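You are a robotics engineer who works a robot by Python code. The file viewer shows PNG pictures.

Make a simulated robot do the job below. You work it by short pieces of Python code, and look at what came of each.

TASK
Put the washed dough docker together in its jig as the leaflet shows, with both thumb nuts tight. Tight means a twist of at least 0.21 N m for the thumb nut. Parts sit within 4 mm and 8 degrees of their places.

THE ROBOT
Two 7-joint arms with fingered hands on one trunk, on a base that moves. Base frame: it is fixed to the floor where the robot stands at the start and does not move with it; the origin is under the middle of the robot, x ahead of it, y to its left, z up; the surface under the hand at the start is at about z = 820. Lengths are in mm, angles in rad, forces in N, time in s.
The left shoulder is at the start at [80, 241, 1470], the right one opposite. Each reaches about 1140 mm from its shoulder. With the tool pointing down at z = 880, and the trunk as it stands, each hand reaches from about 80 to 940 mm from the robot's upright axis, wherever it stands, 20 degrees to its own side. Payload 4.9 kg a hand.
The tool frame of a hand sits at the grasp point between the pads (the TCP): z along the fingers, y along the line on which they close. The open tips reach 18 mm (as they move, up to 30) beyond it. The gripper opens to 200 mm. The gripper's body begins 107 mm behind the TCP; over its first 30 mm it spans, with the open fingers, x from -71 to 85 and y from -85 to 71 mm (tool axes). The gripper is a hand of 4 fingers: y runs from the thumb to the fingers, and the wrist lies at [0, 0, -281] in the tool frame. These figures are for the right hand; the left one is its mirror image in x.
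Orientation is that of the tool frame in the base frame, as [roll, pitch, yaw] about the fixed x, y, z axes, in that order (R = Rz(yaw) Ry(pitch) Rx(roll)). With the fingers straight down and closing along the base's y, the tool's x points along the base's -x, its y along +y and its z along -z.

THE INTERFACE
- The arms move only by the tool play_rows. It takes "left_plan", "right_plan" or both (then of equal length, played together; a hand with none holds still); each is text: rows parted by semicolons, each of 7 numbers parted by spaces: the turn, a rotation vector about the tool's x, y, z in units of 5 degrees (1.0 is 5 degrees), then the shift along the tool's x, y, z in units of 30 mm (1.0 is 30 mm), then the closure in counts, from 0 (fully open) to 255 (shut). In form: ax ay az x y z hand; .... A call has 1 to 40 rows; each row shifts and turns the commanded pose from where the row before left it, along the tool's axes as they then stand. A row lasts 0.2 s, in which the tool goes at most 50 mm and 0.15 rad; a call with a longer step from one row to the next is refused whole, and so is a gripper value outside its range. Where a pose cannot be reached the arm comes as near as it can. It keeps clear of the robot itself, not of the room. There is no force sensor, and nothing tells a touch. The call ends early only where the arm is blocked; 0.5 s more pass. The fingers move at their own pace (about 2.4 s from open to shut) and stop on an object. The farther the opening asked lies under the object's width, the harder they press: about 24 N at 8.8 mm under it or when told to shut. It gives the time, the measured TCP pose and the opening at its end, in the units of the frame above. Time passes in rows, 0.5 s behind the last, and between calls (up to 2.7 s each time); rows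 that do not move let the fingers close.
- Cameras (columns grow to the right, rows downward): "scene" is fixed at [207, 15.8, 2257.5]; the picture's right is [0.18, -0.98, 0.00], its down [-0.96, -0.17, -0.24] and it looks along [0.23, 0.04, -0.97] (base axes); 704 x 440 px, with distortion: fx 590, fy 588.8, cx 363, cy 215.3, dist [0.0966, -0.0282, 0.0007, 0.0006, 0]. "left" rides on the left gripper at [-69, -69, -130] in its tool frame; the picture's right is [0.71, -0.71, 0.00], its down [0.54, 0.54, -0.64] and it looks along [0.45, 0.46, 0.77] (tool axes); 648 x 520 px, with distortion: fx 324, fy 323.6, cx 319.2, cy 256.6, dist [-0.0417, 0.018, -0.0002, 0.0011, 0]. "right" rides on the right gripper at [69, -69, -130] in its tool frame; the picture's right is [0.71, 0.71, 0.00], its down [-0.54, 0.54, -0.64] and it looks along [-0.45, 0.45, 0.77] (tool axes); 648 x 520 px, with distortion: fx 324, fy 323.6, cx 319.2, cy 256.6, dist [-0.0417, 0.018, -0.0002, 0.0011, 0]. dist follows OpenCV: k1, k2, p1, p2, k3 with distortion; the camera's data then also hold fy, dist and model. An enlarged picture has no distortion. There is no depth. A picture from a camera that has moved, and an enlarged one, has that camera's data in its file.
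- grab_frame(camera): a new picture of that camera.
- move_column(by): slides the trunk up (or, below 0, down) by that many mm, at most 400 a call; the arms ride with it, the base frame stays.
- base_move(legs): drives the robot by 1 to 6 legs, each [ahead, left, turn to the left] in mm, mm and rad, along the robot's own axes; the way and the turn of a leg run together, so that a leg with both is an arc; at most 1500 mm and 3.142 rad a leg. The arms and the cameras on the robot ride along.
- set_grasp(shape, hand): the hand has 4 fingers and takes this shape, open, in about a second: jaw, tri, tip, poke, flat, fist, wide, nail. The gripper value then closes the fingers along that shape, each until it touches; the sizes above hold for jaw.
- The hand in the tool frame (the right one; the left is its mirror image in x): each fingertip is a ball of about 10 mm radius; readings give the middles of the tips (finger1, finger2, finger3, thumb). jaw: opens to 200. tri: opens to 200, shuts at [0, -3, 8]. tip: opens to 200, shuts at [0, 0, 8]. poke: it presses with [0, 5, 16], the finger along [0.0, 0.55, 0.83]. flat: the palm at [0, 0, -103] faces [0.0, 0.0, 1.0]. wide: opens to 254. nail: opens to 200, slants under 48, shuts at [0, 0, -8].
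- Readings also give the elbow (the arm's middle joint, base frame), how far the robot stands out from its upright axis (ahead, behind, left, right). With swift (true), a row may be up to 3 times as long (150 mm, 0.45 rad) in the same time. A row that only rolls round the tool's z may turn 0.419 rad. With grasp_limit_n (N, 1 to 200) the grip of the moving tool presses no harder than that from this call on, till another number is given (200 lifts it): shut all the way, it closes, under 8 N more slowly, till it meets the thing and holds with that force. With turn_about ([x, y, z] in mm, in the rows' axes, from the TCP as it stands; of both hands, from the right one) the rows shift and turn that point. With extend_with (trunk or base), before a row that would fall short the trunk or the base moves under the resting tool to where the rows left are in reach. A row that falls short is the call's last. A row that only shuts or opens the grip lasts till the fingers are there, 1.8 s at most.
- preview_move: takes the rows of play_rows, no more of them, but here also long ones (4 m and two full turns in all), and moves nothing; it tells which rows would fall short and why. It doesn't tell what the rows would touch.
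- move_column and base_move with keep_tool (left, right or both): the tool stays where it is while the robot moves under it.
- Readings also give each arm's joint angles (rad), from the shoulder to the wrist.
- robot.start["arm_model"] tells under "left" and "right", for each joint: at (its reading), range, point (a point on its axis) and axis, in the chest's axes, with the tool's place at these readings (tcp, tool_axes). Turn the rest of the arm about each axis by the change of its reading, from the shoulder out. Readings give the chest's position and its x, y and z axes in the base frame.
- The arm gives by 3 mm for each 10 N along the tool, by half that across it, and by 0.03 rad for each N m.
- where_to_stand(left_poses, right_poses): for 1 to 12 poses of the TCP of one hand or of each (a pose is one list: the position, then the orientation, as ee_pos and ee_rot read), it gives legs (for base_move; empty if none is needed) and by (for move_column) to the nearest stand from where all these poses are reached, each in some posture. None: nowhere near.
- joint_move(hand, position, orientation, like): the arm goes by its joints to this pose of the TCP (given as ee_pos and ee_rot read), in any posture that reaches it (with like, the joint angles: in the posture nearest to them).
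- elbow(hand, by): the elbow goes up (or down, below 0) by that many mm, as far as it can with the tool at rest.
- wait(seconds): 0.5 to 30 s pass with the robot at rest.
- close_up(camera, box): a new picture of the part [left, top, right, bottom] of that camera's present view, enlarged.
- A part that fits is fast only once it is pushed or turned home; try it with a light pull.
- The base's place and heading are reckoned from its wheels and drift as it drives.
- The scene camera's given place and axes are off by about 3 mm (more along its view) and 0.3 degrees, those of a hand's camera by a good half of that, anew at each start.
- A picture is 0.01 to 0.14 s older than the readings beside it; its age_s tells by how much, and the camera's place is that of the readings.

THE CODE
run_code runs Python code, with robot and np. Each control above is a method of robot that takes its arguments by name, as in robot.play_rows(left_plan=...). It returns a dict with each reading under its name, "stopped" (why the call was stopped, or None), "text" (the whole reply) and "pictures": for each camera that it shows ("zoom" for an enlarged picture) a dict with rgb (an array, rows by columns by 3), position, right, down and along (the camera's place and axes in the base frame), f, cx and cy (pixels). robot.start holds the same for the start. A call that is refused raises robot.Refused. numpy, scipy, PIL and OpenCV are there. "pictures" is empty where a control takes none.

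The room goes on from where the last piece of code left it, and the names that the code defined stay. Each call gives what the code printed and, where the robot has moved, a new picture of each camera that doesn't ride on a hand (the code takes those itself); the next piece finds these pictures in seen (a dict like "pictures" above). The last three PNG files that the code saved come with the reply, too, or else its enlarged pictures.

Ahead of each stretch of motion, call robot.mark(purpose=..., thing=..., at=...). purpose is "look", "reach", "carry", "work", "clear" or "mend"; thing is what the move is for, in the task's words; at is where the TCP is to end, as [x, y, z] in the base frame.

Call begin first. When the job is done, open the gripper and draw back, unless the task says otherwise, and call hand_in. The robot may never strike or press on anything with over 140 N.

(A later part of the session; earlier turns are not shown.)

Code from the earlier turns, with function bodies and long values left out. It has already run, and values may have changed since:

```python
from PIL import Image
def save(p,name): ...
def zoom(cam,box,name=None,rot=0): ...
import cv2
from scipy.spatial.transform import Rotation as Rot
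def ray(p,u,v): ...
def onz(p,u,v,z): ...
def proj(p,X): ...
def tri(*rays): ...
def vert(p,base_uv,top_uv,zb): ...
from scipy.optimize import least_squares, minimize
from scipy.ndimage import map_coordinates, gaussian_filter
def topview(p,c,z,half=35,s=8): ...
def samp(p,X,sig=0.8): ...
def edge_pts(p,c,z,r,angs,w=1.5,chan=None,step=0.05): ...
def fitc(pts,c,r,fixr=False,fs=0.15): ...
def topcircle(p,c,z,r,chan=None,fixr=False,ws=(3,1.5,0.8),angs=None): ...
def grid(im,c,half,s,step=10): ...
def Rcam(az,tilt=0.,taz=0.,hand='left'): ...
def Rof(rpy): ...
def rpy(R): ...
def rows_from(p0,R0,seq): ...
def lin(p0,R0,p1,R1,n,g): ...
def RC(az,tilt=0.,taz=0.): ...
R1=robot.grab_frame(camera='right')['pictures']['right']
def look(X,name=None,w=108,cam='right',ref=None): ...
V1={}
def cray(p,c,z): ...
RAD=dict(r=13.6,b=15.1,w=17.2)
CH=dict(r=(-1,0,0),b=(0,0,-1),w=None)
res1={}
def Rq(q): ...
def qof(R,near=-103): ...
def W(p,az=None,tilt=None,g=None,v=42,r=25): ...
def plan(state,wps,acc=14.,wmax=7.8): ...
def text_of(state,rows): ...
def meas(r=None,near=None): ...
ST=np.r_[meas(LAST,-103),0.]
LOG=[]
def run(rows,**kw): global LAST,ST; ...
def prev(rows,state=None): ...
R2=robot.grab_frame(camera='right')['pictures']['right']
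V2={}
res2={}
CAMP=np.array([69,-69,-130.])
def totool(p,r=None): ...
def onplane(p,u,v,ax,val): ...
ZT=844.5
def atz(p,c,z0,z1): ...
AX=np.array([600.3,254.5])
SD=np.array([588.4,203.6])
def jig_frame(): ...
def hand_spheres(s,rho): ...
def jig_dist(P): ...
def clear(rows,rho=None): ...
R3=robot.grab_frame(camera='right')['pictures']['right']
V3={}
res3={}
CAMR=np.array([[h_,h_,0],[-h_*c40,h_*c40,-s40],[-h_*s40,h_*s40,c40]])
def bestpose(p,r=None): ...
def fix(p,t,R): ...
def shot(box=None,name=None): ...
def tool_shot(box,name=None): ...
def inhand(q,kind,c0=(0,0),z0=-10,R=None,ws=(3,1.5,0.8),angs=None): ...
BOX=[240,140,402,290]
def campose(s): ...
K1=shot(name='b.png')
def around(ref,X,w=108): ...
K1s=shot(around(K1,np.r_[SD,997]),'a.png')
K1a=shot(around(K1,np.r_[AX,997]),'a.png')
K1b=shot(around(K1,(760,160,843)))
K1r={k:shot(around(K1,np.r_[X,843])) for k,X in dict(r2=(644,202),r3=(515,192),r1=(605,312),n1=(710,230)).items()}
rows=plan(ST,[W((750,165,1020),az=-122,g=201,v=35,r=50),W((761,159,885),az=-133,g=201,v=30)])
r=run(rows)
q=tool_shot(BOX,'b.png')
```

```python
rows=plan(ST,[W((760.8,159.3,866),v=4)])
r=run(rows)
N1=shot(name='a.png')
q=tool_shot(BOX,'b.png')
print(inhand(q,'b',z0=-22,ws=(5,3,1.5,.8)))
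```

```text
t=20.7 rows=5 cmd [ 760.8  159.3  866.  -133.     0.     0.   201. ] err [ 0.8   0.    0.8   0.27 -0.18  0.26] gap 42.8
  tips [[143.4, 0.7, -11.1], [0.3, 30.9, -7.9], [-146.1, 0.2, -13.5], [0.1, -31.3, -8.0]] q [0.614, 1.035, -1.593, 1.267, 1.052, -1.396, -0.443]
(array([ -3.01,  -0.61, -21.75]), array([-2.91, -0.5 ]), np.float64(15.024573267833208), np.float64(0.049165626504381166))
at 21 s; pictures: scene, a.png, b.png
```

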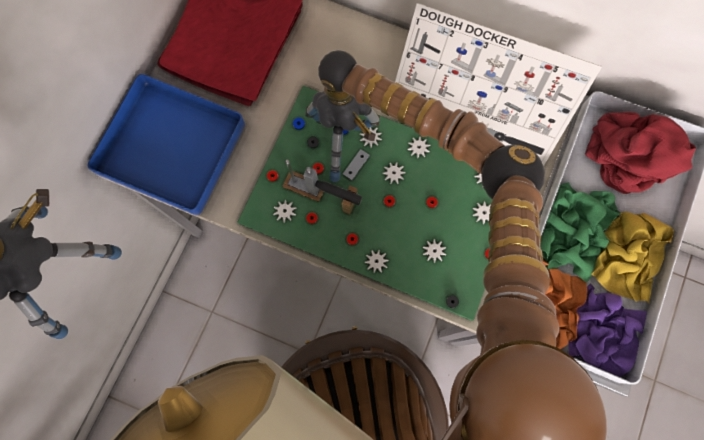

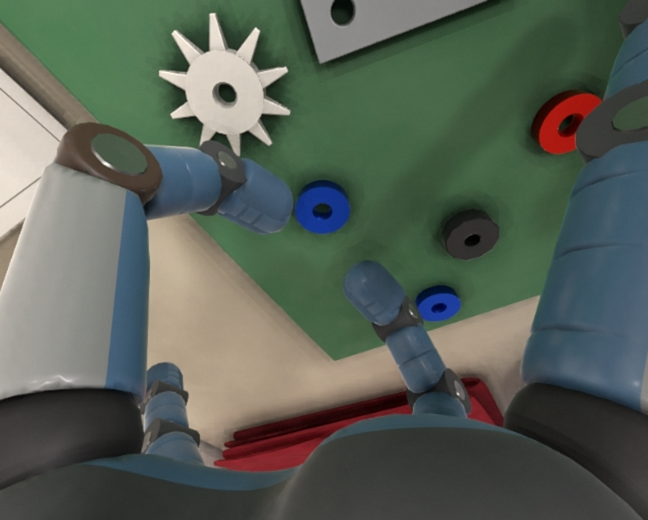

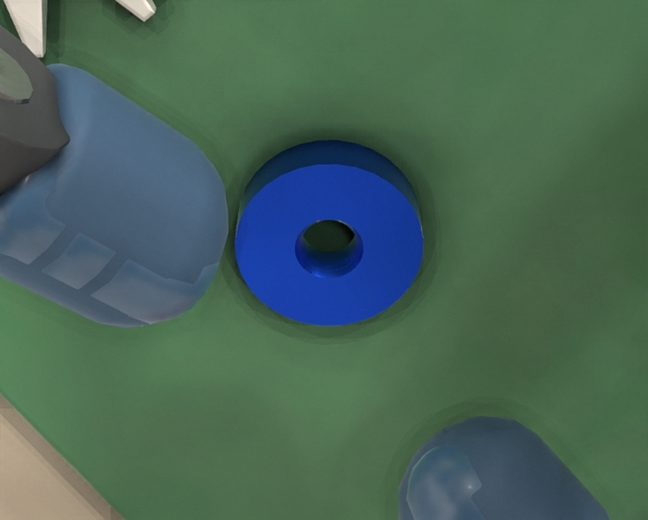

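```python
RAYB=np.array([0.4,0.7])  # bias of the camera ray at the TCP, tool-riding frame
def rel(q,c,z0,z):
    o=q['position']; X=o+(np.r_[c,z0]-o)*(o[2]-z)/(o[2]-z0); X[:2]-=RAYB; return X
def to_world_vec(X,s=None):
    s=ST if s is None else s
    return Rq(s[3:6])@np.diag([-1.,1,-1])@np.asarray(X,float)
X,c_,r_,e=inhand(q,'b',z0=-22,ws=(5,3,1.5,.8))
d=rel(q,c_,-22,-25); print(d,to_world_vec(d))
tgt=np.r_[ST[:2]+to_world_vec(d)[:2],835.0]
r=run(plan(ST,[W(tgt+[0,0,12],v=8,r=5),W(tgt,v=4)]))
BOXN=[240,160,402,310]
q=tool_shot(BOXN,'a.png'); print(inhand(q,'b',z0=6,ws=(4,3,1.5,.8))); print(bestpose(q['raw'])[0])
shot(name='b.png');
```

```text
[ -2.     0.16 -25.  ] [ -2.01   0.09 -25.  ]
t=22.4 rows=6 cmd [ 758.79  159.39  835.   -133.      0.      0.    201.  ] err [ 0.31  0.51  1.2   0.27 -0.3   0.25] gap 42.8
  tips [[143.4, 0.7, -11.1], [0.3, 30.9, -7.9], [-145.8, 0.9, -12.9], [0.1, -31.3, -8.0]] q [0.595, 1.011, -1.614, 1.213, 1.042, -1.346, -0.459]
(array([-0.64, -1.25,  9.09]), array([1.11, 0.49]), np.float64(15.383820817516824), np.float64(0.049720278902366744))
[759.35 160.38 835.61]
at 22 s; pictures: scene, a.png, b.png
```

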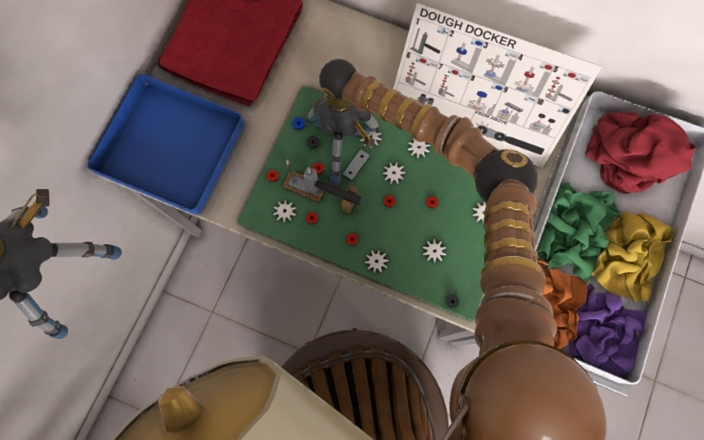

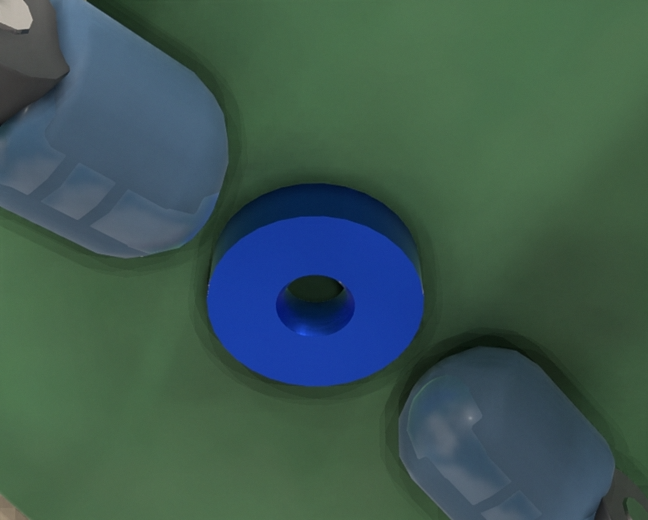

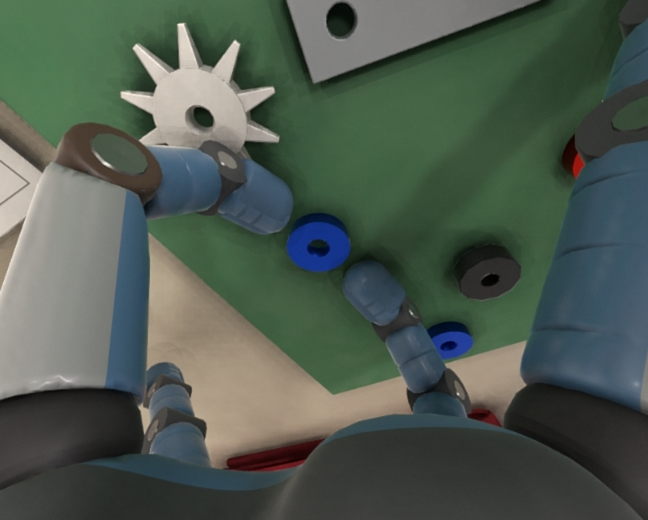

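```python
s1=ST.copy(); s1[2]=834.0; s1[0]+=0.4; s2=s1.copy(); s2[6]=255
r=run([s1,s2],grasp_limit_n=5)
q=tool_shot(BOXN,'a.png'); print(inhand(q,'b',z0=6,ws=(4,3,1.5,.8))); print(bestpose(q['raw'])[0])
```

```text
t=24.1 rows=2 cmd [ 759.19  159.39  834.   -133.      0.      0.    255.  ] err [ 0.11  1.21  2.4   0.27 -0.01  0.21] gap 26.8
  tips [[135.8, 0.1, -5.5], [0.2, 22.3, -9.8], [-132.7, 0.0, -2.0], [-0.2, -22.7, -9.3]] q [0.592, 1.009, -1.611, 1.204, 1.047, -1.346, -0.464]
(array([-1.08, -2.17, 10.96]), array([1.75, 0.61]), np.float64(15.625467273049741), np.float64(0.1298632804831854))
[759.78 161.01 835.89]
at 24 s; pictures: scene, a.png
```

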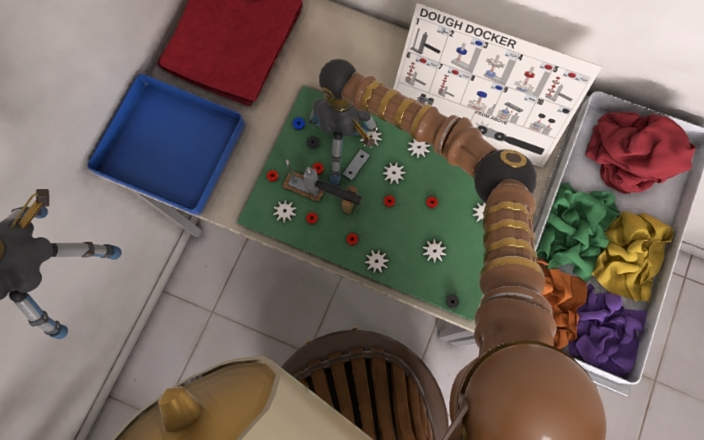

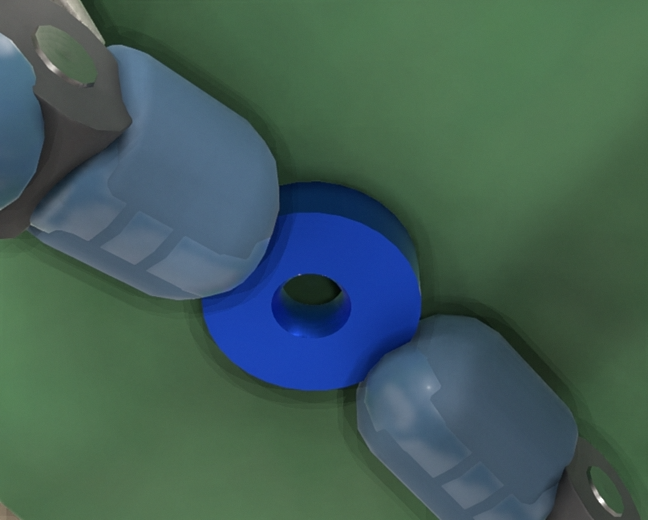

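```python
robot.mark(purpose='carry',thing='first blue spacer onto the axle',at=[600,254.5,985])
r=run([ST+np.r_[0,0,dz,0,0,0,0] for dz in (5,13,21,29)])
q=tool_shot(BOXN,'a.png'); print(inhand(q,'b',z0=6,ws=(4,3,1.5,.8))); print(bestpose(q['raw'])[0])
shot(name='b.png');
```

```text
t=25.3 rows=4 cmd [ 759.19  159.39  863.   -133.      0.      0.    255.  ] err [ 0.61  0.51 -0.1   0.21 -0.35  0.25] gap 25.3
  tips [[121.6, -0.3, 2.7], [0.0, 21.1, -9.2], [-120.9, 0.4, 4.4], [0.1, -22.7, -8.6]] q [0.614, 1.03, -1.599, 1.267, 1.047, -1.391, -0.44]
(array([ 1.41, -0.13,  6.06]), array([ 1.45, -0.09]), np.float64(15.006966626373648), np.float64(0.14670616900864353))
[759.65 160.58 863.01]
at 25 s; pictures: scene, a.png, b.png
```

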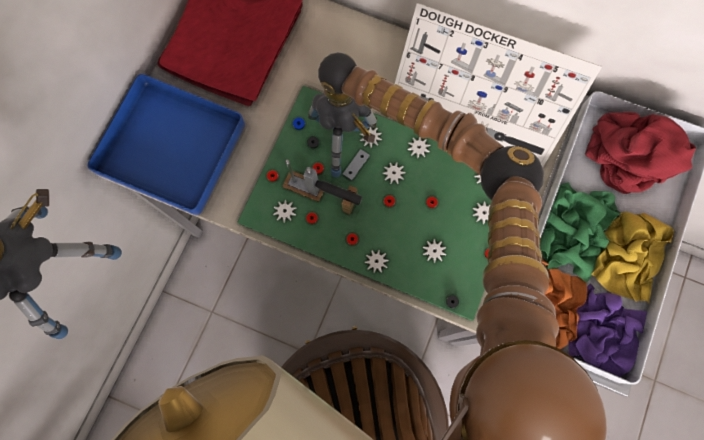

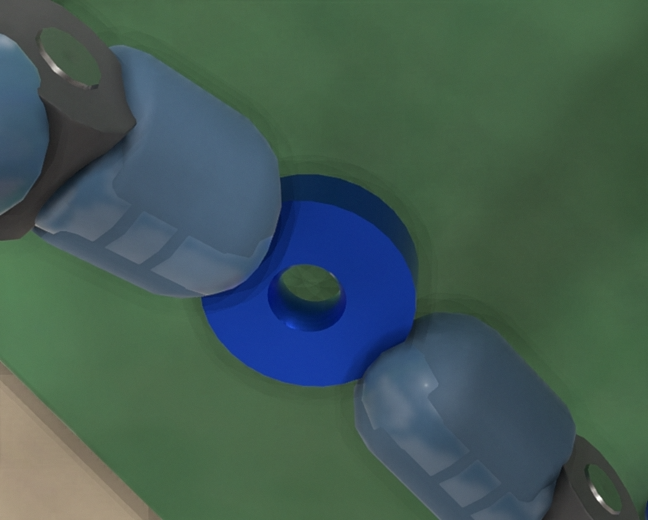

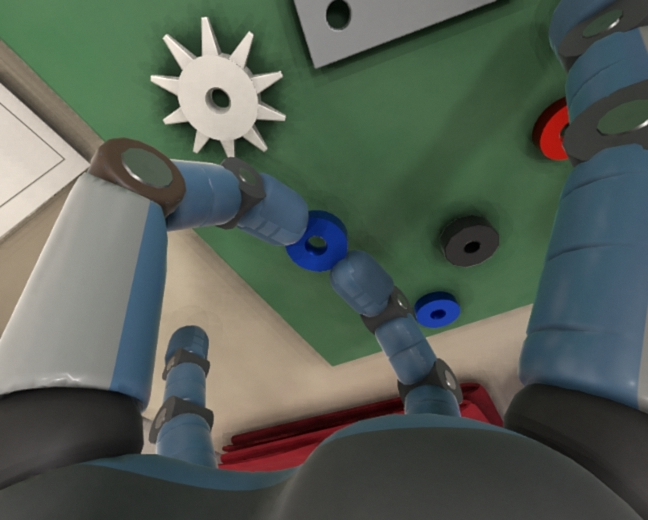

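```python
VIEWS={};OBS=[]
def addview(vid,p,r=None):
    t,R=(p['t'],p['R']) if 't' in p else bestpose(p,r); VIEWS[vid]=(t,R)
def addobs(vid,pid,p,c,z,r_=None):
    X=np.r_[c[:2],z]-np.array(p['position']); M=np.array([p['right'],p['down'],p['along']]); v=M@X
    OBS.append((vid,pid,v/np.linalg.norm(v),None if r_ is None else np.linalg.norm(v)/r_))
rt=dict(right_ee_pos=[663.8,135.8,1198.0],right_ee_rot=[-3.139,-0.005,-2.682])
addview('V1',R1,rt); addview('V2',R2,LOG[0][1]); addview('V3',R3,LOG[1][1]); addview('K1',K1)
for k in res1: addobs('V1',k,V1[k],res1[k][0],840,res1[k][1])
for k in res2: addobs('V2',k,V2[k],res2[k][0],840,res2[k][1])
for k in ('r2','b1'): addobs('V3',k,V3[k],res3[k][0],ZT,res3[k][1] if k=='b1' else None)
for k,X in dict(r2=(644,202),r3=(515,192),r1=(605,312)).items():
    c_,r_,e=topcircle(K1r[k],X,843,13.5,CH['r'],ws=(5,3,1.5,.8)); print(k,c_,r_,e); addobs('K1',k,K1r[k],c_,843,r_)
c_,r_,e=topcircle(K1b,(760,160),842,15.05,CH['b'],ws=(6,3,1.5,0.8)); addobs('K1','bD',K1b,c_,842,r_)
# near views of the spacer at its last place (results printed above)
qq=fix(q['raw'],np.zeros(3),np.diag([-1.,1,-1]))
VIEWS['N2']=(np.array([761.5,159.6,866.6]),Rof(LOG[-4][1]['right_ee_rot'])); addobs('N2','bD',qq,(-2.91,-0.5),-22,15.0246)
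VIEWS['N3']=(np.array([759.35,160.38,835.61]),Rof(LOG[-3][1]['right_ee_rot'])); addobs('N3','bD',qq,(1.11,0.49),6,15.3838)
VIEWS['J1']=(np.array([761.16,158.84,854.02]),Rof(LOG[4][1]['right_ee_rot'])); addobs('J1','bC',qq,(0.01,1.11),-10,15.184)
VIEWS['J2']=(np.array([761.,159.69,851.81]),Rof(LOG[5][1]['right_ee_rot'])); addobs('J2','bC',qq,(1.07,1.84),-10,15.3733)
print([ (i,l[0][:3]) for i,l in enumerate(LOG)])
C1=shot(); addview('C1',C1)
for k,X in dict(b1=(753.5,274)).items():
    p=shot(around(C1,np.r_[X,843])); c_,r_,e=topcircle(p,X,843,RAD[k[0]],CH[k[0]],ws=(5,3,1.5,.8)); print(k,c_,r_,e); addobs('C1',k,p,c_,843,r_)
# tips
def tipfit(p,c,z,r0=3.0):
    c_,r_,e=topcircle(p,c,z,r0,None,ws=(0.5,0.35,0.25)); return c_,r_,e
tiles=[]
for vid,pid,p,c0,z in (('K1','ax',K1a,(597.85,254.15),997),('K1','sd',K1s,(586.5,202.0),997),('V1','ax',V1['ax'],(599.4,257.9),993),('V1','sd',V1['ax'],(588.0,205.5),993)):
    c_,r_,e=tipfit(p,c0,z); print(vid,pid,c_,r_,e); addobs(vid,pid,p,c_,z)
    t=topview(p,c_,z,6,25); cv2.circle(t,(150,150),int(r_*25),(255,255,0),1); tiles.append(t)
Image.fromarray(np.hstack(tiles)).save('a.png')
def ba(verbose=True):
    vids=list(VIEWS); pids=sorted({o[1] for o in OBS})
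    P0_={}
    for vid,pid,d,s in OBS:
        t,R=VIEWS[vid]; o=t+R@CAMP; dw=R@CAMR.T@d; z=997 if pid in('ax','sd') else 842
        P0_.setdefault(pid,o+dw*(z-o[2])/dw[2])
    x0=np.r_[np.zeros(6),15.05,13.55,17.2,841.7,np.zeros(6*len(vids)),np.concatenate([P0_[p] for p in pids])]
    def f(x):
        cp=CAMP+x[:3]; cr=Rot.from_rotvec(x[3:6]).as_matrix()@CAMR; rad=dict(b=x[6],r=x[7],w=x[8])
        dv=x[10:10+6*len(vids)].reshape(-1,6); P=dict(zip(pids,x[10+6*len(vids):].reshape(-1,3)))
        out=[x[:3]/2.2,x[3:6]/0.0035,[(x[9]-841.7)/0.5,(x[8]-17.2)/1],(dv[:,:3]/0.5).ravel(),(dv[:,3:]/0.0012).ravel()]
        PV={v:(VIEWS[v][0]+dv[i,:3],Rot.from_rotvec(dv[i,3:]).as_matrix()@VIEWS[v][1]) for i,v in enumerate(vids)}
        for vid,pid,d,s in OBS:
            t,R=PV[vid]; v=cr@(R.T@(P[pid]-t)-cp); n=np.linalg.norm(v)
            out.append((v/n-d)/0.0005)
            if s is not None: out.append([(n/s/rad[pid[0]]-1)/0.002])
        for p in pids:
            if p[0] in 'brw': out.append([(P[p][2]-x[9])/0.3])
        out.append([(P['ax'][2]-P['sd'][2])/0.5])
        return np.concatenate(out)
    s=least_squares(f,x0,x_scale='jac',loss='soft_l1'); x=s.x
    cov=np.linalg.inv(s.jac.T@s.jac); sd=np.sqrt(np.diag(cov))
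    P=dict(zip(pids,x[10+6*len(vids):].reshape(-1,3))); SDv=dict(zip(pids,sd[10+6*len(vids):].reshape(-1,3)))
    if verbose:
        print('cost',s.cost,len(s.fun),'cam dt',x[:3],sd[:3],'rot deg',np.degrees(x[3:6]),np.degrees(sd[3:6]),'R',np.round(x[6:9],3).tolist(),sd[6:9],'ztop',x[9])
        for p in pids: print(' ',p,P[p],SDv[p])
    return x,P
xb,PB=ba()
```

```text
r2 [644.66 201.65] 13.587388651924254 0.0010805483271374428
r3 [514.5 191.2] 13.554804571227832 0.001863649655085453
r1 [604.34 310.4 ] 13.602377274722159 0.0027232578089284587
[(0, array([ 684.,  168., 1025.])), (1, array([683.2, 164.9, 888. ])), (2, array([721.09, 164.02, 854.  ])), (3, array([761. , 159.7, 875. ])), (4, array([760.84, 158.91, 852.5 ])), (5, array([760.84, 158.91, 850.5 ])), (6, array([760.84, 158.91, 848.5 ])), (7, array([760.84, 158.91, 850.1 ])), (8, array([ 685.,  204., 1045.])), (9, array([761., 159., 885.])), (10, array([760.8, 159.3, 866. ])), (11, array([758.79, 159.39, 835.  ])), (12, array([759.19, 159.39, 834.  ])), (13, array([759.19, 159.39, 863.  ]))]
b1 [753.05 277.98] 15.325277752882512 0.0032894851540445913
K1 ax [597.92 254.13] 3.0635004515597584 0.04046336384022475
K1 sd [586.48 202.  ] 3.0498041994767515 0.041081936019492726
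V1 ax [599.35 257.74] 3.0219161467295077 0.06015628354181257
V1 sd [587.84 205.61] 3.071715232311415 0.043254620021515144
cost 7.372039756936597 161 cam dt [-2.87  2.15  3.12] [2.03 1.88 0.77] rot deg [-0.09 -0.03 -0.07] [0.12 0.15 0.18] R [15.023, 13.532, 17.2] [0.03 0.03 1.  ] ztop 841.7950466163277
  ax [600.44 254.16 998.67] [2.21 2.02 1.52]
  b1 [754.56 276.01 841.86] [2.21 2.01 0.58]
  b2 [683.71 168.11 841.79] [2.08 1.86 0.58]
  bC [762.47 162.1  841.86] [2.1  1.94 0.58]
  bD [761.4  161.4  841.62] [2.08 1.89 0.59]
  r1 [605.5  312.72 841.88] [2.3  1.91 0.59]
  r2 [645.47 204.5  841.85] [2.11 1.84 0.58]
  r3 [515.71 194.32 841.72] [2.14 1.86 0.59]
  sd [589.19 203.35 998.68] [2.13 1.89 1.52]
at 25 s; pictures: a.png
```

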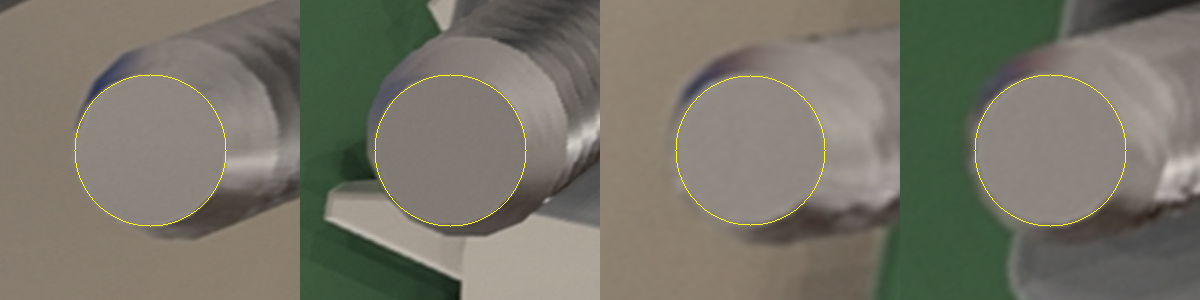

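```python
CAMP0=np.array([69,-69,-130.]); CAMR0=CAMR.copy()
d_=np.r_[0.72,1.11,-10]-qq['position']; M=np.array([qq['right'],qq['down'],qq['along']]); v_=M@d_
INH=[(v_/np.linalg.norm(v_),np.linalg.norm(v_)/15.376*15.0,np.array([-0.3,0.35,9.7]))]
def ba(verbose=True):
    vids=list(VIEWS); pids=sorted({o[1] for o in OBS})
    P0_={}
    for vid,pid,d,s in OBS:
        t,R=VIEWS[vid]; o=t+R@CAMP0; dw=R@CAMR0.T@d; z=997 if pid[:2] in('ax','sd') else 842
        P0_.setdefault(pid,o+dw*(z-o[2])/dw[2])
    x0=np.r_[np.zeros(6),15.0,13.5,17.2,841.7,np.zeros(6*len(vids)),np.concatenate([P0_[p] for p in pids])]
    def f(x):
        cp=CAMP0+x[:3]; cr=Rot.from_rotvec(x[3:6]).as_matrix()@CAMR0; rad=dict(b=x[6],r=x[7],w=x[8])
        dv=x[10:10+6*len(vids)].reshape(-1,6); P=dict(zip(pids,x[10+6*len(vids):].reshape(-1,3)))
        out=[x[:3]/2.2,x[3:6]/0.0035,[(x[9]-841.7)/0.5,(x[8]-17.2)/1,(x[6]-15.01)/0.02,(x[7]-13.51)/0.02],(dv[:,:3]/0.5).ravel(),(dv[:,3:]/0.0012).ravel()]
        PV={v:(VIEWS[v][0]+dv[i,:3],Rot.from_rotvec(dv[i,3:]).as_matrix()@VIEWS[v][1]) for i,v in enumerate(vids)}
        for vid,pid,d,s in OBS:
            t,R=PV[vid]; v=cr@(R.T@(P[pid]-t)-cp); n=np.linalg.norm(v)
            out.append((v/n-d)/0.0005)
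            if s is not None: out.append([(n/s/rad[pid[0]]-1)/0.002])
        for p in pids:
            if p[0] in 'brw': out.append([(P[p][2]-x[9])/0.3])
        out.append([(P['ax'][2]-P['sd'][2])/0.5,(np.linalg.norm(P['ax']-P['sd'])-52)/0.08])
        for d,n,X in INH: out.append((cp+cr.T@d*n-X)/0.5)
        return np.concatenate(out)
    s=least_squares(f,x0,x_scale='jac',loss='soft_l1'); x=s.x
    cov=np.linalg.inv(s.jac.T@s.jac); sd=np.sqrt(np.diag(cov))
    P=dict(zip(pids,x[10+6*len(vids):].reshape(-1,3))); SDv=dict(zip(pids,sd[10+6*len(vids):].reshape(-1,3)))
    if verbose:
        print('cost',s.cost,len(s.fun),'cam dt',x[:3],sd[:3],'rot deg',np.degrees(x[3:6]),np.degrees(sd[3:6]),'R',np.round(x[6:9],3).tolist(),'ztop',x[9])
        for p in pids: print(' ',p,P[p],SDv[p])
    return x,P
xb,PB=ba()
CP=CAMP0+xb[:3]; CR=Rot.from_rotvec(xb[3:6]).as_matrix()@CAMR0
def fix(p,t,R):
    q=dict(p); q['position']=t+R@CP
    for k,a in zip(('right','down','along'),CR): q[k]=R@a
    return q
AX=PB['ax'][:2].copy(); SD=PB['sd'][:2].copy(); ZTIP=PB['ax'][2]; ZM=833.7; ZT=841.7
def circ3(c,tl,r,angs,dz=0):
    R=Rot.from_rotvec([tl[0],tl[1],0]).as_matrix()
    return c+np.stack([r*np.cos(angs),r*np.sin(angs),0*angs+dz],-1)@R.T
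def partmask(I,kind):
    R_,G_,B_=I[...,0],I[...,1],I[...,2]
    if kind=='b': return (B_>2.0*G_)&(B_>2.5*R_)
    if kind=='r': return (R_>2.5*G_)&(R_>2.5*B_)
    if kind=='w': return (R_>=G_)&(R_>0.95*B_)&(R_>120)
    return np.ones(I.shape[:-1],bool)
def fingermask(I):
    R_,G_,B_=I[...,0],I[...,1],I[...,2]
    return (B_>1.1*G_)&(B_<1.75*G_)&(G_>1.05*R_)
def fit3(q,kind,c0,R=None,rh=5.5,tl0=(0,0),ws=(2.5,1.5,1.,0.6,0.4),name=None,prior=0.5):
    R=R or dict(b=15.01,r=13.51,w=17.2)[kind]; x=np.r_[c0,tl0].astype(float)
    angs=np.linspace(0,2*np.pi,180,endpoint=False); ch=np.array(dict(b=(0,0,1),r=(1,0,0),w=(.33,.33,.33),n=(.33,.33,.33))[kind])
    for w in ws:
        UV=[];RR=[]
        for rad,sg in ((R,-1),(rh,1)):
            rr=np.arange(-w,w,0.03)
            X=np.stack([circ3(x[:3],x[3:],rad+d,angs) for d in rr],1)
            I=np.nan_to_num(samp(q,X)); G=gaussian_filter(np.gradient(I@ch,axis=1)*sg,(0,2))
            if kind=='w': G=abs(G)
            j=G.argmax(1); Xe=X[np.arange(len(angs)),j]; 
            Iin=np.nan_to_num(samp(q,np.stack([circ3(x[:3],x[3:],rad+rr[jj]+sg*0.6,np.array([a]))[0] for a,jj in zip(angs,j)])))
            Iout=np.nan_to_num(samp(q,np.stack([circ3(x[:3],x[3:],rad+rr[jj]-sg*0.6,np.array([a]))[0] for a,jj in zip(angs,j)])))
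            ok=(j>1)&(j<len(rr)-2)&partmask(Iin,kind)&~fingermask(Iout)&(G.max(1)>0.4)
            UV.append(Xe[ok]);RR.append(np.full(ok.sum(),rad))
        E=np.concatenate(UV);RR=np.concatenate(RR); o=q['position']; D=E-o
        def f(x):
            n=Rot.from_rotvec([x[3],x[4],0]).apply([0,0,1.]); P=o+D*(((x[:3]-o)@n)/(D@n))[:,None]
            return np.r_[np.linalg.norm(P-x[:3],axis=1)-RR, x[3:]*prior]
        s=least_squares(f,x,loss='cauchy',f_scale=max(0.05,w/6)); x=s.x
    if name:
        im=np.ascontiguousarray(q['rgb']).astype(np.uint8)
        for u,v in proj(q,E): cv2.circle(im,(int(round(u)),int(round(v))),1,(0,255,255),-1)
        for rad,dz in ((R,0),(rh,0),(R,-8)):
            for u,v in proj(q,circ3(x[:3],x[3:],rad,angs[::3],dz)): im[int(round(v))%520,int(round(u))%648]=(255,255,0)
        Image.fromarray(im).save(name)
    n=Rot.from_rotvec([x[3],x[4],0]).apply([0,0,1.])
    return dict(c=x[:3],tilt=np.degrees(x[3:]),n=n,err=float(np.median(abs(s.fun))),N=len(E))
q=tool_shot(BOXN); H=fit3(q,'b',(1.5,-0.5,6),name='a.png'); print(H)
```

```text
cost 8.150530158972652 167 cam dt [-1.72  0.98  3.14] [0.58 0.57 0.46] rot deg [-0.08 -0.09 -0.08] [0.1  0.14 0.18] R [15.01, 13.521, 17.2] ztop 841.9749654003771
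  ax [599.51 252.72 998.76] [0.68 0.83 0.92]
  b1 [753.34 274.66 842.06] [0.73 0.66 0.5 ]
  b2 [682.61 166.82 841.98] [0.59 0.62 0.51]
  bC [761.47 160.71 842.02] [0.62 0.69 0.49]
  bD [760.2  160.18 841.77] [0.59 0.59 0.51]
  r1 [604.39 311.34 842.09] [0.81 0.82 0.53]
  r2 [644.39 203.18 842.04] [0.59 0.66 0.5 ]
  r3 [514.71 192.97 841.94] [0.64 0.94 0.51]
  sd [588.29 201.94 998.75] [0.64 0.85 1.16]
{'c': array([ 0.84, -1.85,  5.51]), 'tilt': array([9.38, 0.74]), 'n': array([ 0.01, -0.16,  0.99]), 'err': 0.03700827321836009, 'N': 253}
at 25 s; pictures: a.png
```

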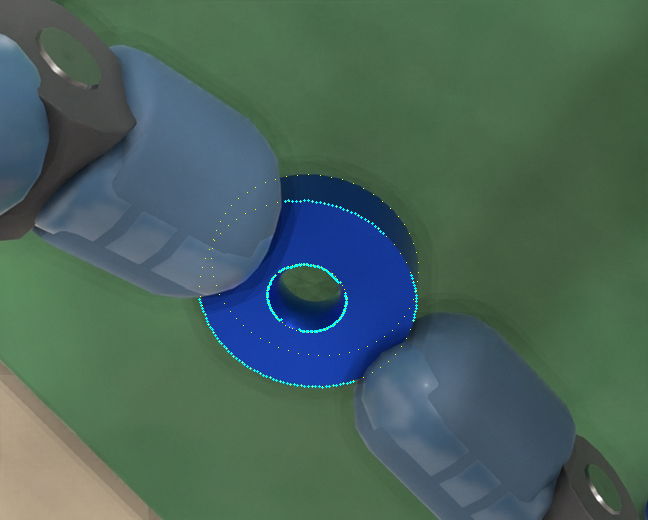

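```python
def hand_spheres(s,rho,droop=None):
    R=Rq(s[3:6]); P=[];rad=[];lab=[]
    if rho<=35: ch=np.array([[55,-115,15],[np.interp(rho,[20,35],[70,77]),-50,14],[rho+26,-20,12.5],[rho,-8,10]])
    else: ch=np.array([[55,-115,15],[np.interp(rho,[37,70,110],[76,82,86]),-50,14],[np.interp(rho,[37,70,110],[58,80,101]),-13,12.5],[rho,8,10]])
    chs={'f2':((0,1),ch),'th':((0,-1),ch)}
    sp=[(146,-14),(135,-5),(120,4),(105,10)] if droop is None and s[6]>250 else [(146,-14)] if not droop else droop
    for i,t in enumerate(sp):
        c2=np.array([[55,-115,15],[(55+t[0])/2,(-115+t[1])/2,14],[55+(t[0]-55)*.8,-115+(t[1]+115)*.8,12.5],[t[0],t[1],10]])
        chs['f1%d'%i]=((1,0),c2); chs['f3%d'%i]=((-1,0),c2)
    for n,((dx,dy),c2) in chs.items():
        for a,b in zip(c2[:-1],c2[1:]):
            for t in np.linspace(0,1,9):
                q=a+(b-a)*t; P.append([q[0]*dx,q[0]*dy,q[1]]);rad.append(q[2]);lab.append(n[:2])
    for z in (-109,-125,-140,-159):
        for rr in (66,45,20):
            for a in np.linspace(0,2*np.pi,48,endpoint=False): P.append([rr*np.cos(a),rr*np.sin(a),z]);rad.append(6);lab.append('body')
    for t in np.linspace(0,1,5): P.append([69-25*t,-69+25*t,-137-15*t]);rad.append(20);lab.append('cam')
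    return np.array(P)@R.T+s[:3],np.array(rad),np.array(lab)
AZP=-93.5
rows=plan(ST,[W((755,162,1030),az=-118,v=35,r=70),W(np.r_[AX,1048],az=AZP,v=35)])
print(len(rows),clear(rows,22),prev(rows))
r=run(rows)
def tips_view(name=None):
    """both tips, in the tool-riding frame"""
    ref=shot(); t,R=ref['t'],ref['R']; out={};tiles=[]
    for k,X in (('ax',AX),('sd',SD)):
        p=shot(around(ref,np.r_[X,ZTIP]))
        # coarse search, then edge fit
        best=None; an=np.linspace(0,2*np.pi,48,endpoint=False)
        g=np.arange(-3,3.01,0.2); GX,GY=np.meshgrid(g,g); C=np.stack([GX.ravel()+X[0],GY.ravel()+X[1]],1)
        def ring(r): return np.nan_to_num(samp(p,np.stack([C[:,0:1]+r*np.cos(an),C[:,1:2]+r*np.sin(an),np.full((len(C),48),ZTIP)],-1)))
        a,b,c0,c1=ring(2.75),ring(3.3),ring(1.2),ring(2.3)
        ins=np.concatenate([a,c0,c1],1); mu=np.median(ins,1,keepdims=True)
        sc=np.minimum(np.linalg.norm(b-mu,axis=-1),25).mean(1)-2*np.minimum(np.linalg.norm(ins-mu,axis=-1),25).mean(1)
        sc-=100*(abs(mu[:,0,1]-mu[:,0,0])>20)
        c_,r_,e=tipfit(p,C[sc.argmax()],ZTIP); out[k]=(p,c_,r_,e)
        tt=topview(p,c_,ZTIP,8,20); cv2.circle(tt,(160,160),int(round(r_*20)),(255,255,0),1); tiles.append(tt)
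    o=ref['position']; k=52/np.linalg.norm(out['ax'][1]-out['sd'][1])
    A=o+(np.r_[out['ax'][1],ZTIP]-o)*k; S=o+(np.r_[out['sd'][1],ZTIP]-o)*k
    if name: Image.fromarray(np.hstack(tiles)).save(name)
    print('tips at ZTIP',out['ax'][1],out['sd'][1],'r',round(out['ax'][2],3),round(out['sd'][2],3),'by spacing',A,S,'tcp',t)
    return dict(A=A,S=S,t=t,R=R,out=out,ref=ref)
TV=tips_view('b.png'); save(TV['ref'],'c.png')
q=tool_shot(BOXN); H=fit3(q,'b',H['c'],tl0=np.radians(H['tilt']),name='a.png'); print(H)
```

```text
12 {'handle': (13.8, 'f1', 1)} every row is in reach
t=28.2 rows=12 cmd [ 599.51  252.72 1048.    -93.5     0.      0.    255.  ] err [-0.61  2.38  1.4  -0.33 -0.02  0.03] gap 24.6
  tips [[120.6, -0.1, 3.2], [0.4, 22.3, -8.3], [-120.9, 0.4, 4.4], [0.5, -21.3, -9.7]] q [0.518, 1.227, -1.564, 1.754, 1.23, -1.637, -0.609]
tips at ZTIP [600.65 252.57] [589.44 201.97] r 2.962 2.96 by spacing [600.68 252.88 998.16] [589.43 202.12 998.16] tcp [ 599.32  255.54 1048.48]
{'c': array([ 1.39, -0.92,  5.05]), 'tilt': array([7.01, 0.34]), 'n': array([ 0.01, -0.12,  0.99]), 'err': 0.01893399948687069, 'N': 209}
at 28 s; pictures: scene, b.png, c.png, a.png
```

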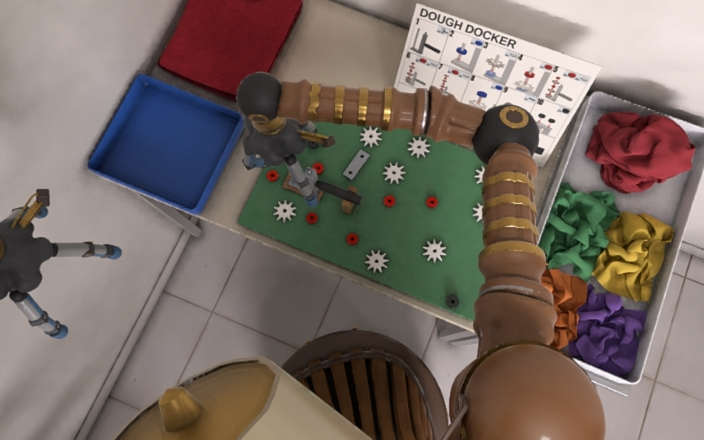

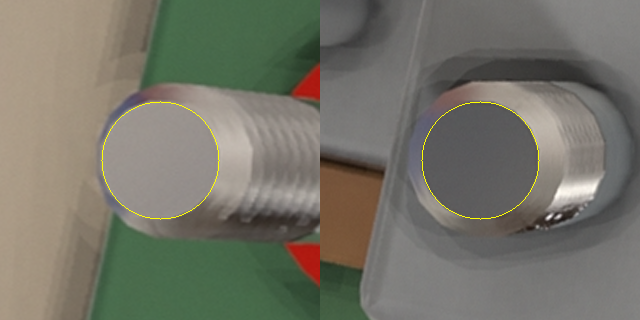

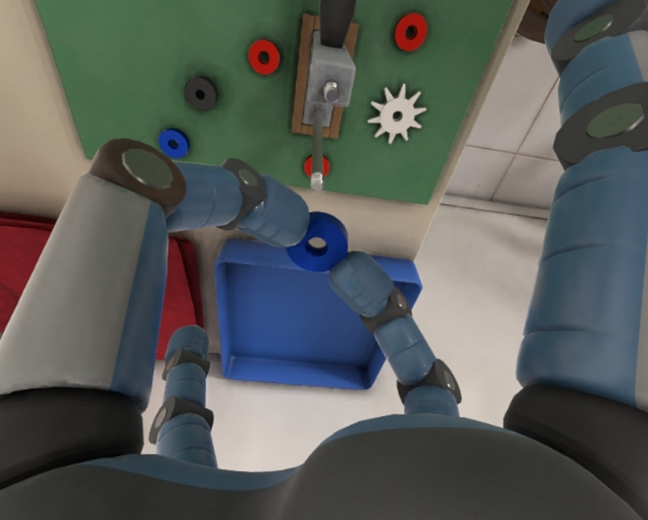

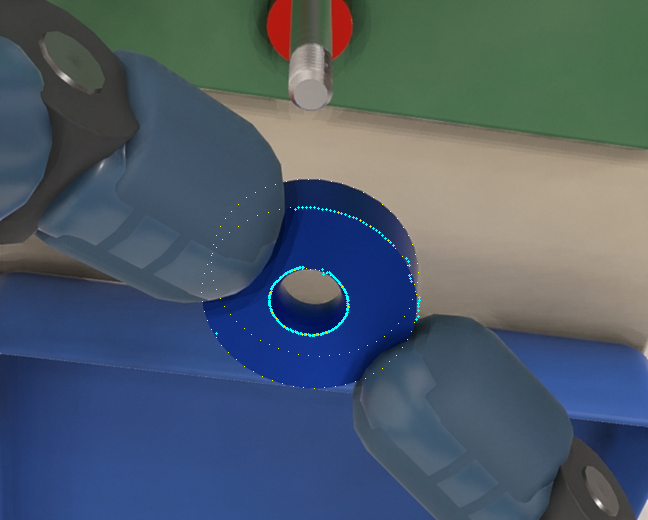

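```python
def fit3(q,kind,c0,R=None,rh=5.5,tl0=(0,0),ws=(2.5,1.5,1.,0.6,0.4),name=None,prior=0.5,th=8):
    R=R or dict(b=15.01,r=13.51,w=17.2)[kind]; x=np.r_[c0,tl0].astype(float)
    angs=np.linspace(0,2*np.pi,180,endpoint=False); deg=np.degrees(angs)
    ch=np.array(dict(b=(-.5,-.5,1),r=(1,-.5,-.5),w=(.33,.33,.33),n=(.33,.33,.33))[kind])
    for w in ws:
        UV=[];RR=[]
        for rad,sg in ((R,-1),(rh,1)):
            rr=np.arange(-w,w,0.03)
            X=np.stack([circ3(x[:3],x[3:],rad+d,angs) for d in rr],1)
            I=np.nan_to_num(samp(q,X)); G=gaussian_filter(np.gradient(I@ch,axis=1)*sg,(0,2))
            if kind in 'wn': G=abs(G)
            j=G.argmax(1); Xe=X[np.arange(len(angs)),j]
            ok=(j>1)&(j<len(rr)-2)&(G.max(1)>0.15)
            if sg<0 and kind in 'brn': ok&=(abs(deg-90)>25)&~((deg>222)&(deg<322))
            UV.append(Xe[ok]);RR.append(np.full(ok.sum(),rad))
        E=np.concatenate(UV);RR=np.concatenate(RR); o=q['position']; D=E-o
        def f(x):
            n=Rot.from_rotvec([x[3],x[4],0]).apply([0,0,1.]); P=o+D*(((x[:3]-o)@n)/(D@n))[:,None]
            return np.r_[np.linalg.norm(P-x[:3],axis=1)-RR, x[3:]*prior]
        s=least_squares(f,x,loss='cauchy',f_scale=max(0.05,w/6)); x=s.x
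    if name:
        im=np.ascontiguousarray(q['rgb']).astype(np.uint8)
        for u,v in proj(q,E): cv2.circle(im,(int(round(u)),int(round(v))),1,(0,255,255),-1)
        for rad,dz in ((R,0),(rh,0),(R,-th)):
            for u,v in proj(q,circ3(x[:3],x[3:],rad,angs[::3],dz)): im[int(round(v))%520,int(round(u))%648]=(255,255,0)
        Image.fromarray(im).save(name)
    n=Rot.from_rotvec([x[3],x[4],0]).apply([0,0,1.])
    return dict(c=x[:3],tilt=np.degrees(x[3:]),n=n,err=round(float(np.median(abs(s.fun))),3),N=len(E))
H=fit3(q,'b',H['c'],tl0=np.radians(H['tilt']),name='a.png'); print(H)
FL=np.diag([-1.,1,-1])
def level_tilt(H,az,frac=1.0):
    """lean vector that makes the held part level"""
    n=RC(az)@FL@H['n']; t=np.degrees(np.arccos(n[2])); h=np.hypot(n[0],n[1])+1e-9
    return -frac*t*n[:2]/h
def tcp_for(H,az,tilt,P,th=8):
    """TCP that puts the middle of the part's underside at P"""
    return np.array(P,float)-Rq((az,*tilt))@FL@(H['c']-th*H['n'])
tl=level_tilt(H,AZP); 
err=TV['t']-ST[:3]; print('err',err,'tilt',tl)
A=TV['A']
tg=tcp_for(H,AZP,tl,A+[0,0,7])-np.r_[0.6*err[:2],1.0]
rows=plan(ST,[W(tg+[0,0,12],tilt=tl,v=14,r=8),W(tg,v=8)]); print(clear(rows,22))
r=run(rows)
def stud_view(name=None):
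    ref=shot(); p=shot(around(ref,np.r_[SD,ZTIP]))
    an=np.linspace(0,2*np.pi,48,endpoint=False)
    g=np.arange(-3,3.01,0.2); GX,GY=np.meshgrid(g,g); C=np.stack([GX.ravel()+SD[0],GY.ravel()+SD[1]],1)
    def ring(r): return np.nan_to_num(samp(p,np.stack([C[:,0:1]+r*np.cos(an),C[:,1:2]+r*np.sin(an),np.full((len(C),48),ZTIP)],-1)))
    a,b,c0,c1=ring(2.7),ring(3.3),ring(1.2),ring(2.3)
    ins=np.concatenate([a,c0,c1],1); mu=np.median(ins,1,keepdims=True)
    sc=np.minimum(np.linalg.norm(b-mu,axis=-1),25).mean(1)-2*np.minimum(np.linalg.norm(ins-mu,axis=-1),25).mean(1)-100*(abs(mu[:,0,1]-mu[:,0,0])>20)
    c_,r_,e=tipfit(p,C[sc.argmax()],ZTIP)
    if name:
        tt=topview(p,c_,ZTIP,8,20); cv2.circle(tt,(160,160),int(round(r_*20)),(255,255,0),1); Image.fromarray(tt).save(name)
    return c_,r_,ref
ZTIP=998.3; DAS=(TV['A']-TV['S'])[:2]
c_,r_,ref=stud_view('b.png')
q=tool_shot(BOXN); H=fit3(q,'b',H['c'],tl0=np.radians(H['tilt']),name='a.png'); print(H)
under=ref['t']+ref['R']@FL@(H['c']-8*H['n'])
print('stud',c_,r_,'axle',c_+DAS,'underside',under,'miss',under[:2]-c_-DAS,'normal',ref['R']@FL@H['n'],'tcp err',ref['t']-ST[:3])
```

```text
{'c': array([ 1.46, -0.85,  4.96]), 'tilt': array([6.95, 0.3 ]), 'n': array([ 0.01, -0.12,  0.99]), 'err': 0.025, 'N': 268}
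err [-0.19  2.82  0.48] tilt [-4.83  5.01]
{'axle': (11.9, 'f2', 4)}
t=29.6 rows=5 cmd [ 599.56  250.43 1007.13  -93.5    -4.83    5.01  255.  ] err [-0.56  2.07 -1.23  0.1  -0.07 -0.27] gap 24.4
  tips [[120.6, -0.1, 3.2], [1.1, 21.5, -8.0], [-120.9, 0.4, 4.4], [0.3, -22.4, -8.4]] q [0.466, 1.216, -1.651, 1.716, 1.133, -1.639, -0.571]
{'c': array([ 0.9 , -0.85,  4.85]), 'tilt': array([7.3 , 0.52]), 'n': array([ 0.01, -0.13,  0.99]), 'err': 0.022, 'N': 270}
stud [588.82 201.77] 2.9643229272055756 axle [600.07 252.53] underside [ 599.49  253.22 1002.95] miss [-0.58  0.69] normal [ 0.01 -0.01  1.  ] tcp err [-0.85  2.37 -1.11]
at 30 s; pictures: scene, b.png, a.png
```

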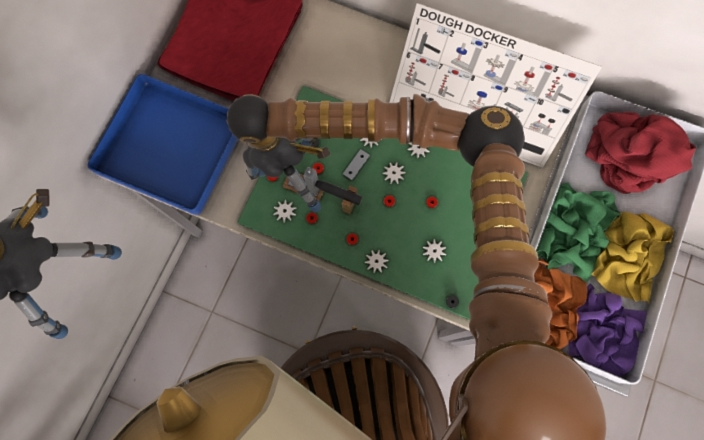

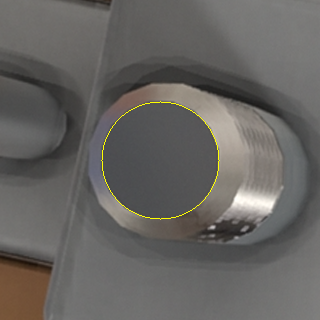

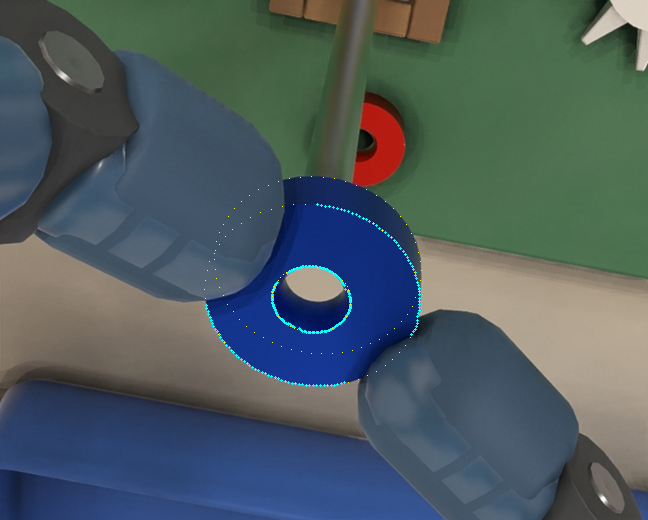

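```python
miss=under[:2]-c_-DAS
p1=ST[:3]-np.r_[miss,0]
rows=plan(ST,[W(p1+[0,0,-2],v=4,r=1),W(p1+[0,0,-12],v=5,r=3),W(np.r_[p1[:2],965],v=14)]); print(clear(rows,22))
r=run(rows)
q=tool_shot(BOXN); H2=fit3(q,'b',H['c'],tl0=np.radians(H['tilt']),name='a.png'); print(H2)
shot(name='b.png');
```

```text
{'axle': (6.2, 'f2', 2), 'post': (14.3, 'th', 4)}
t=31.0 rows=5 cmd [600.14 249.74 965.   -93.5   -4.83   5.01 255.  ] err [-0.54  1.66 -0.2   0.05  0.01 -0.27] gap 24.5
  tips [[120.6, -0.1, 3.2], [-0.7, 22.2, -7.7], [-120.9, 0.4, 4.4], [0.6, -22.3, -9.1]] q [0.468, 1.171, -1.689, 1.672, 1.082, -1.592, -0.592]
{'c': array([ 1.32, -0.8 ,  5.06]), 'tilt': array([ 7.51, -4.77]), 'n': array([-0.08, -0.13,  0.99]), 'err': 0.022, 'N': 224}
at 31 s; pictures: scene, a.png, b.png
```

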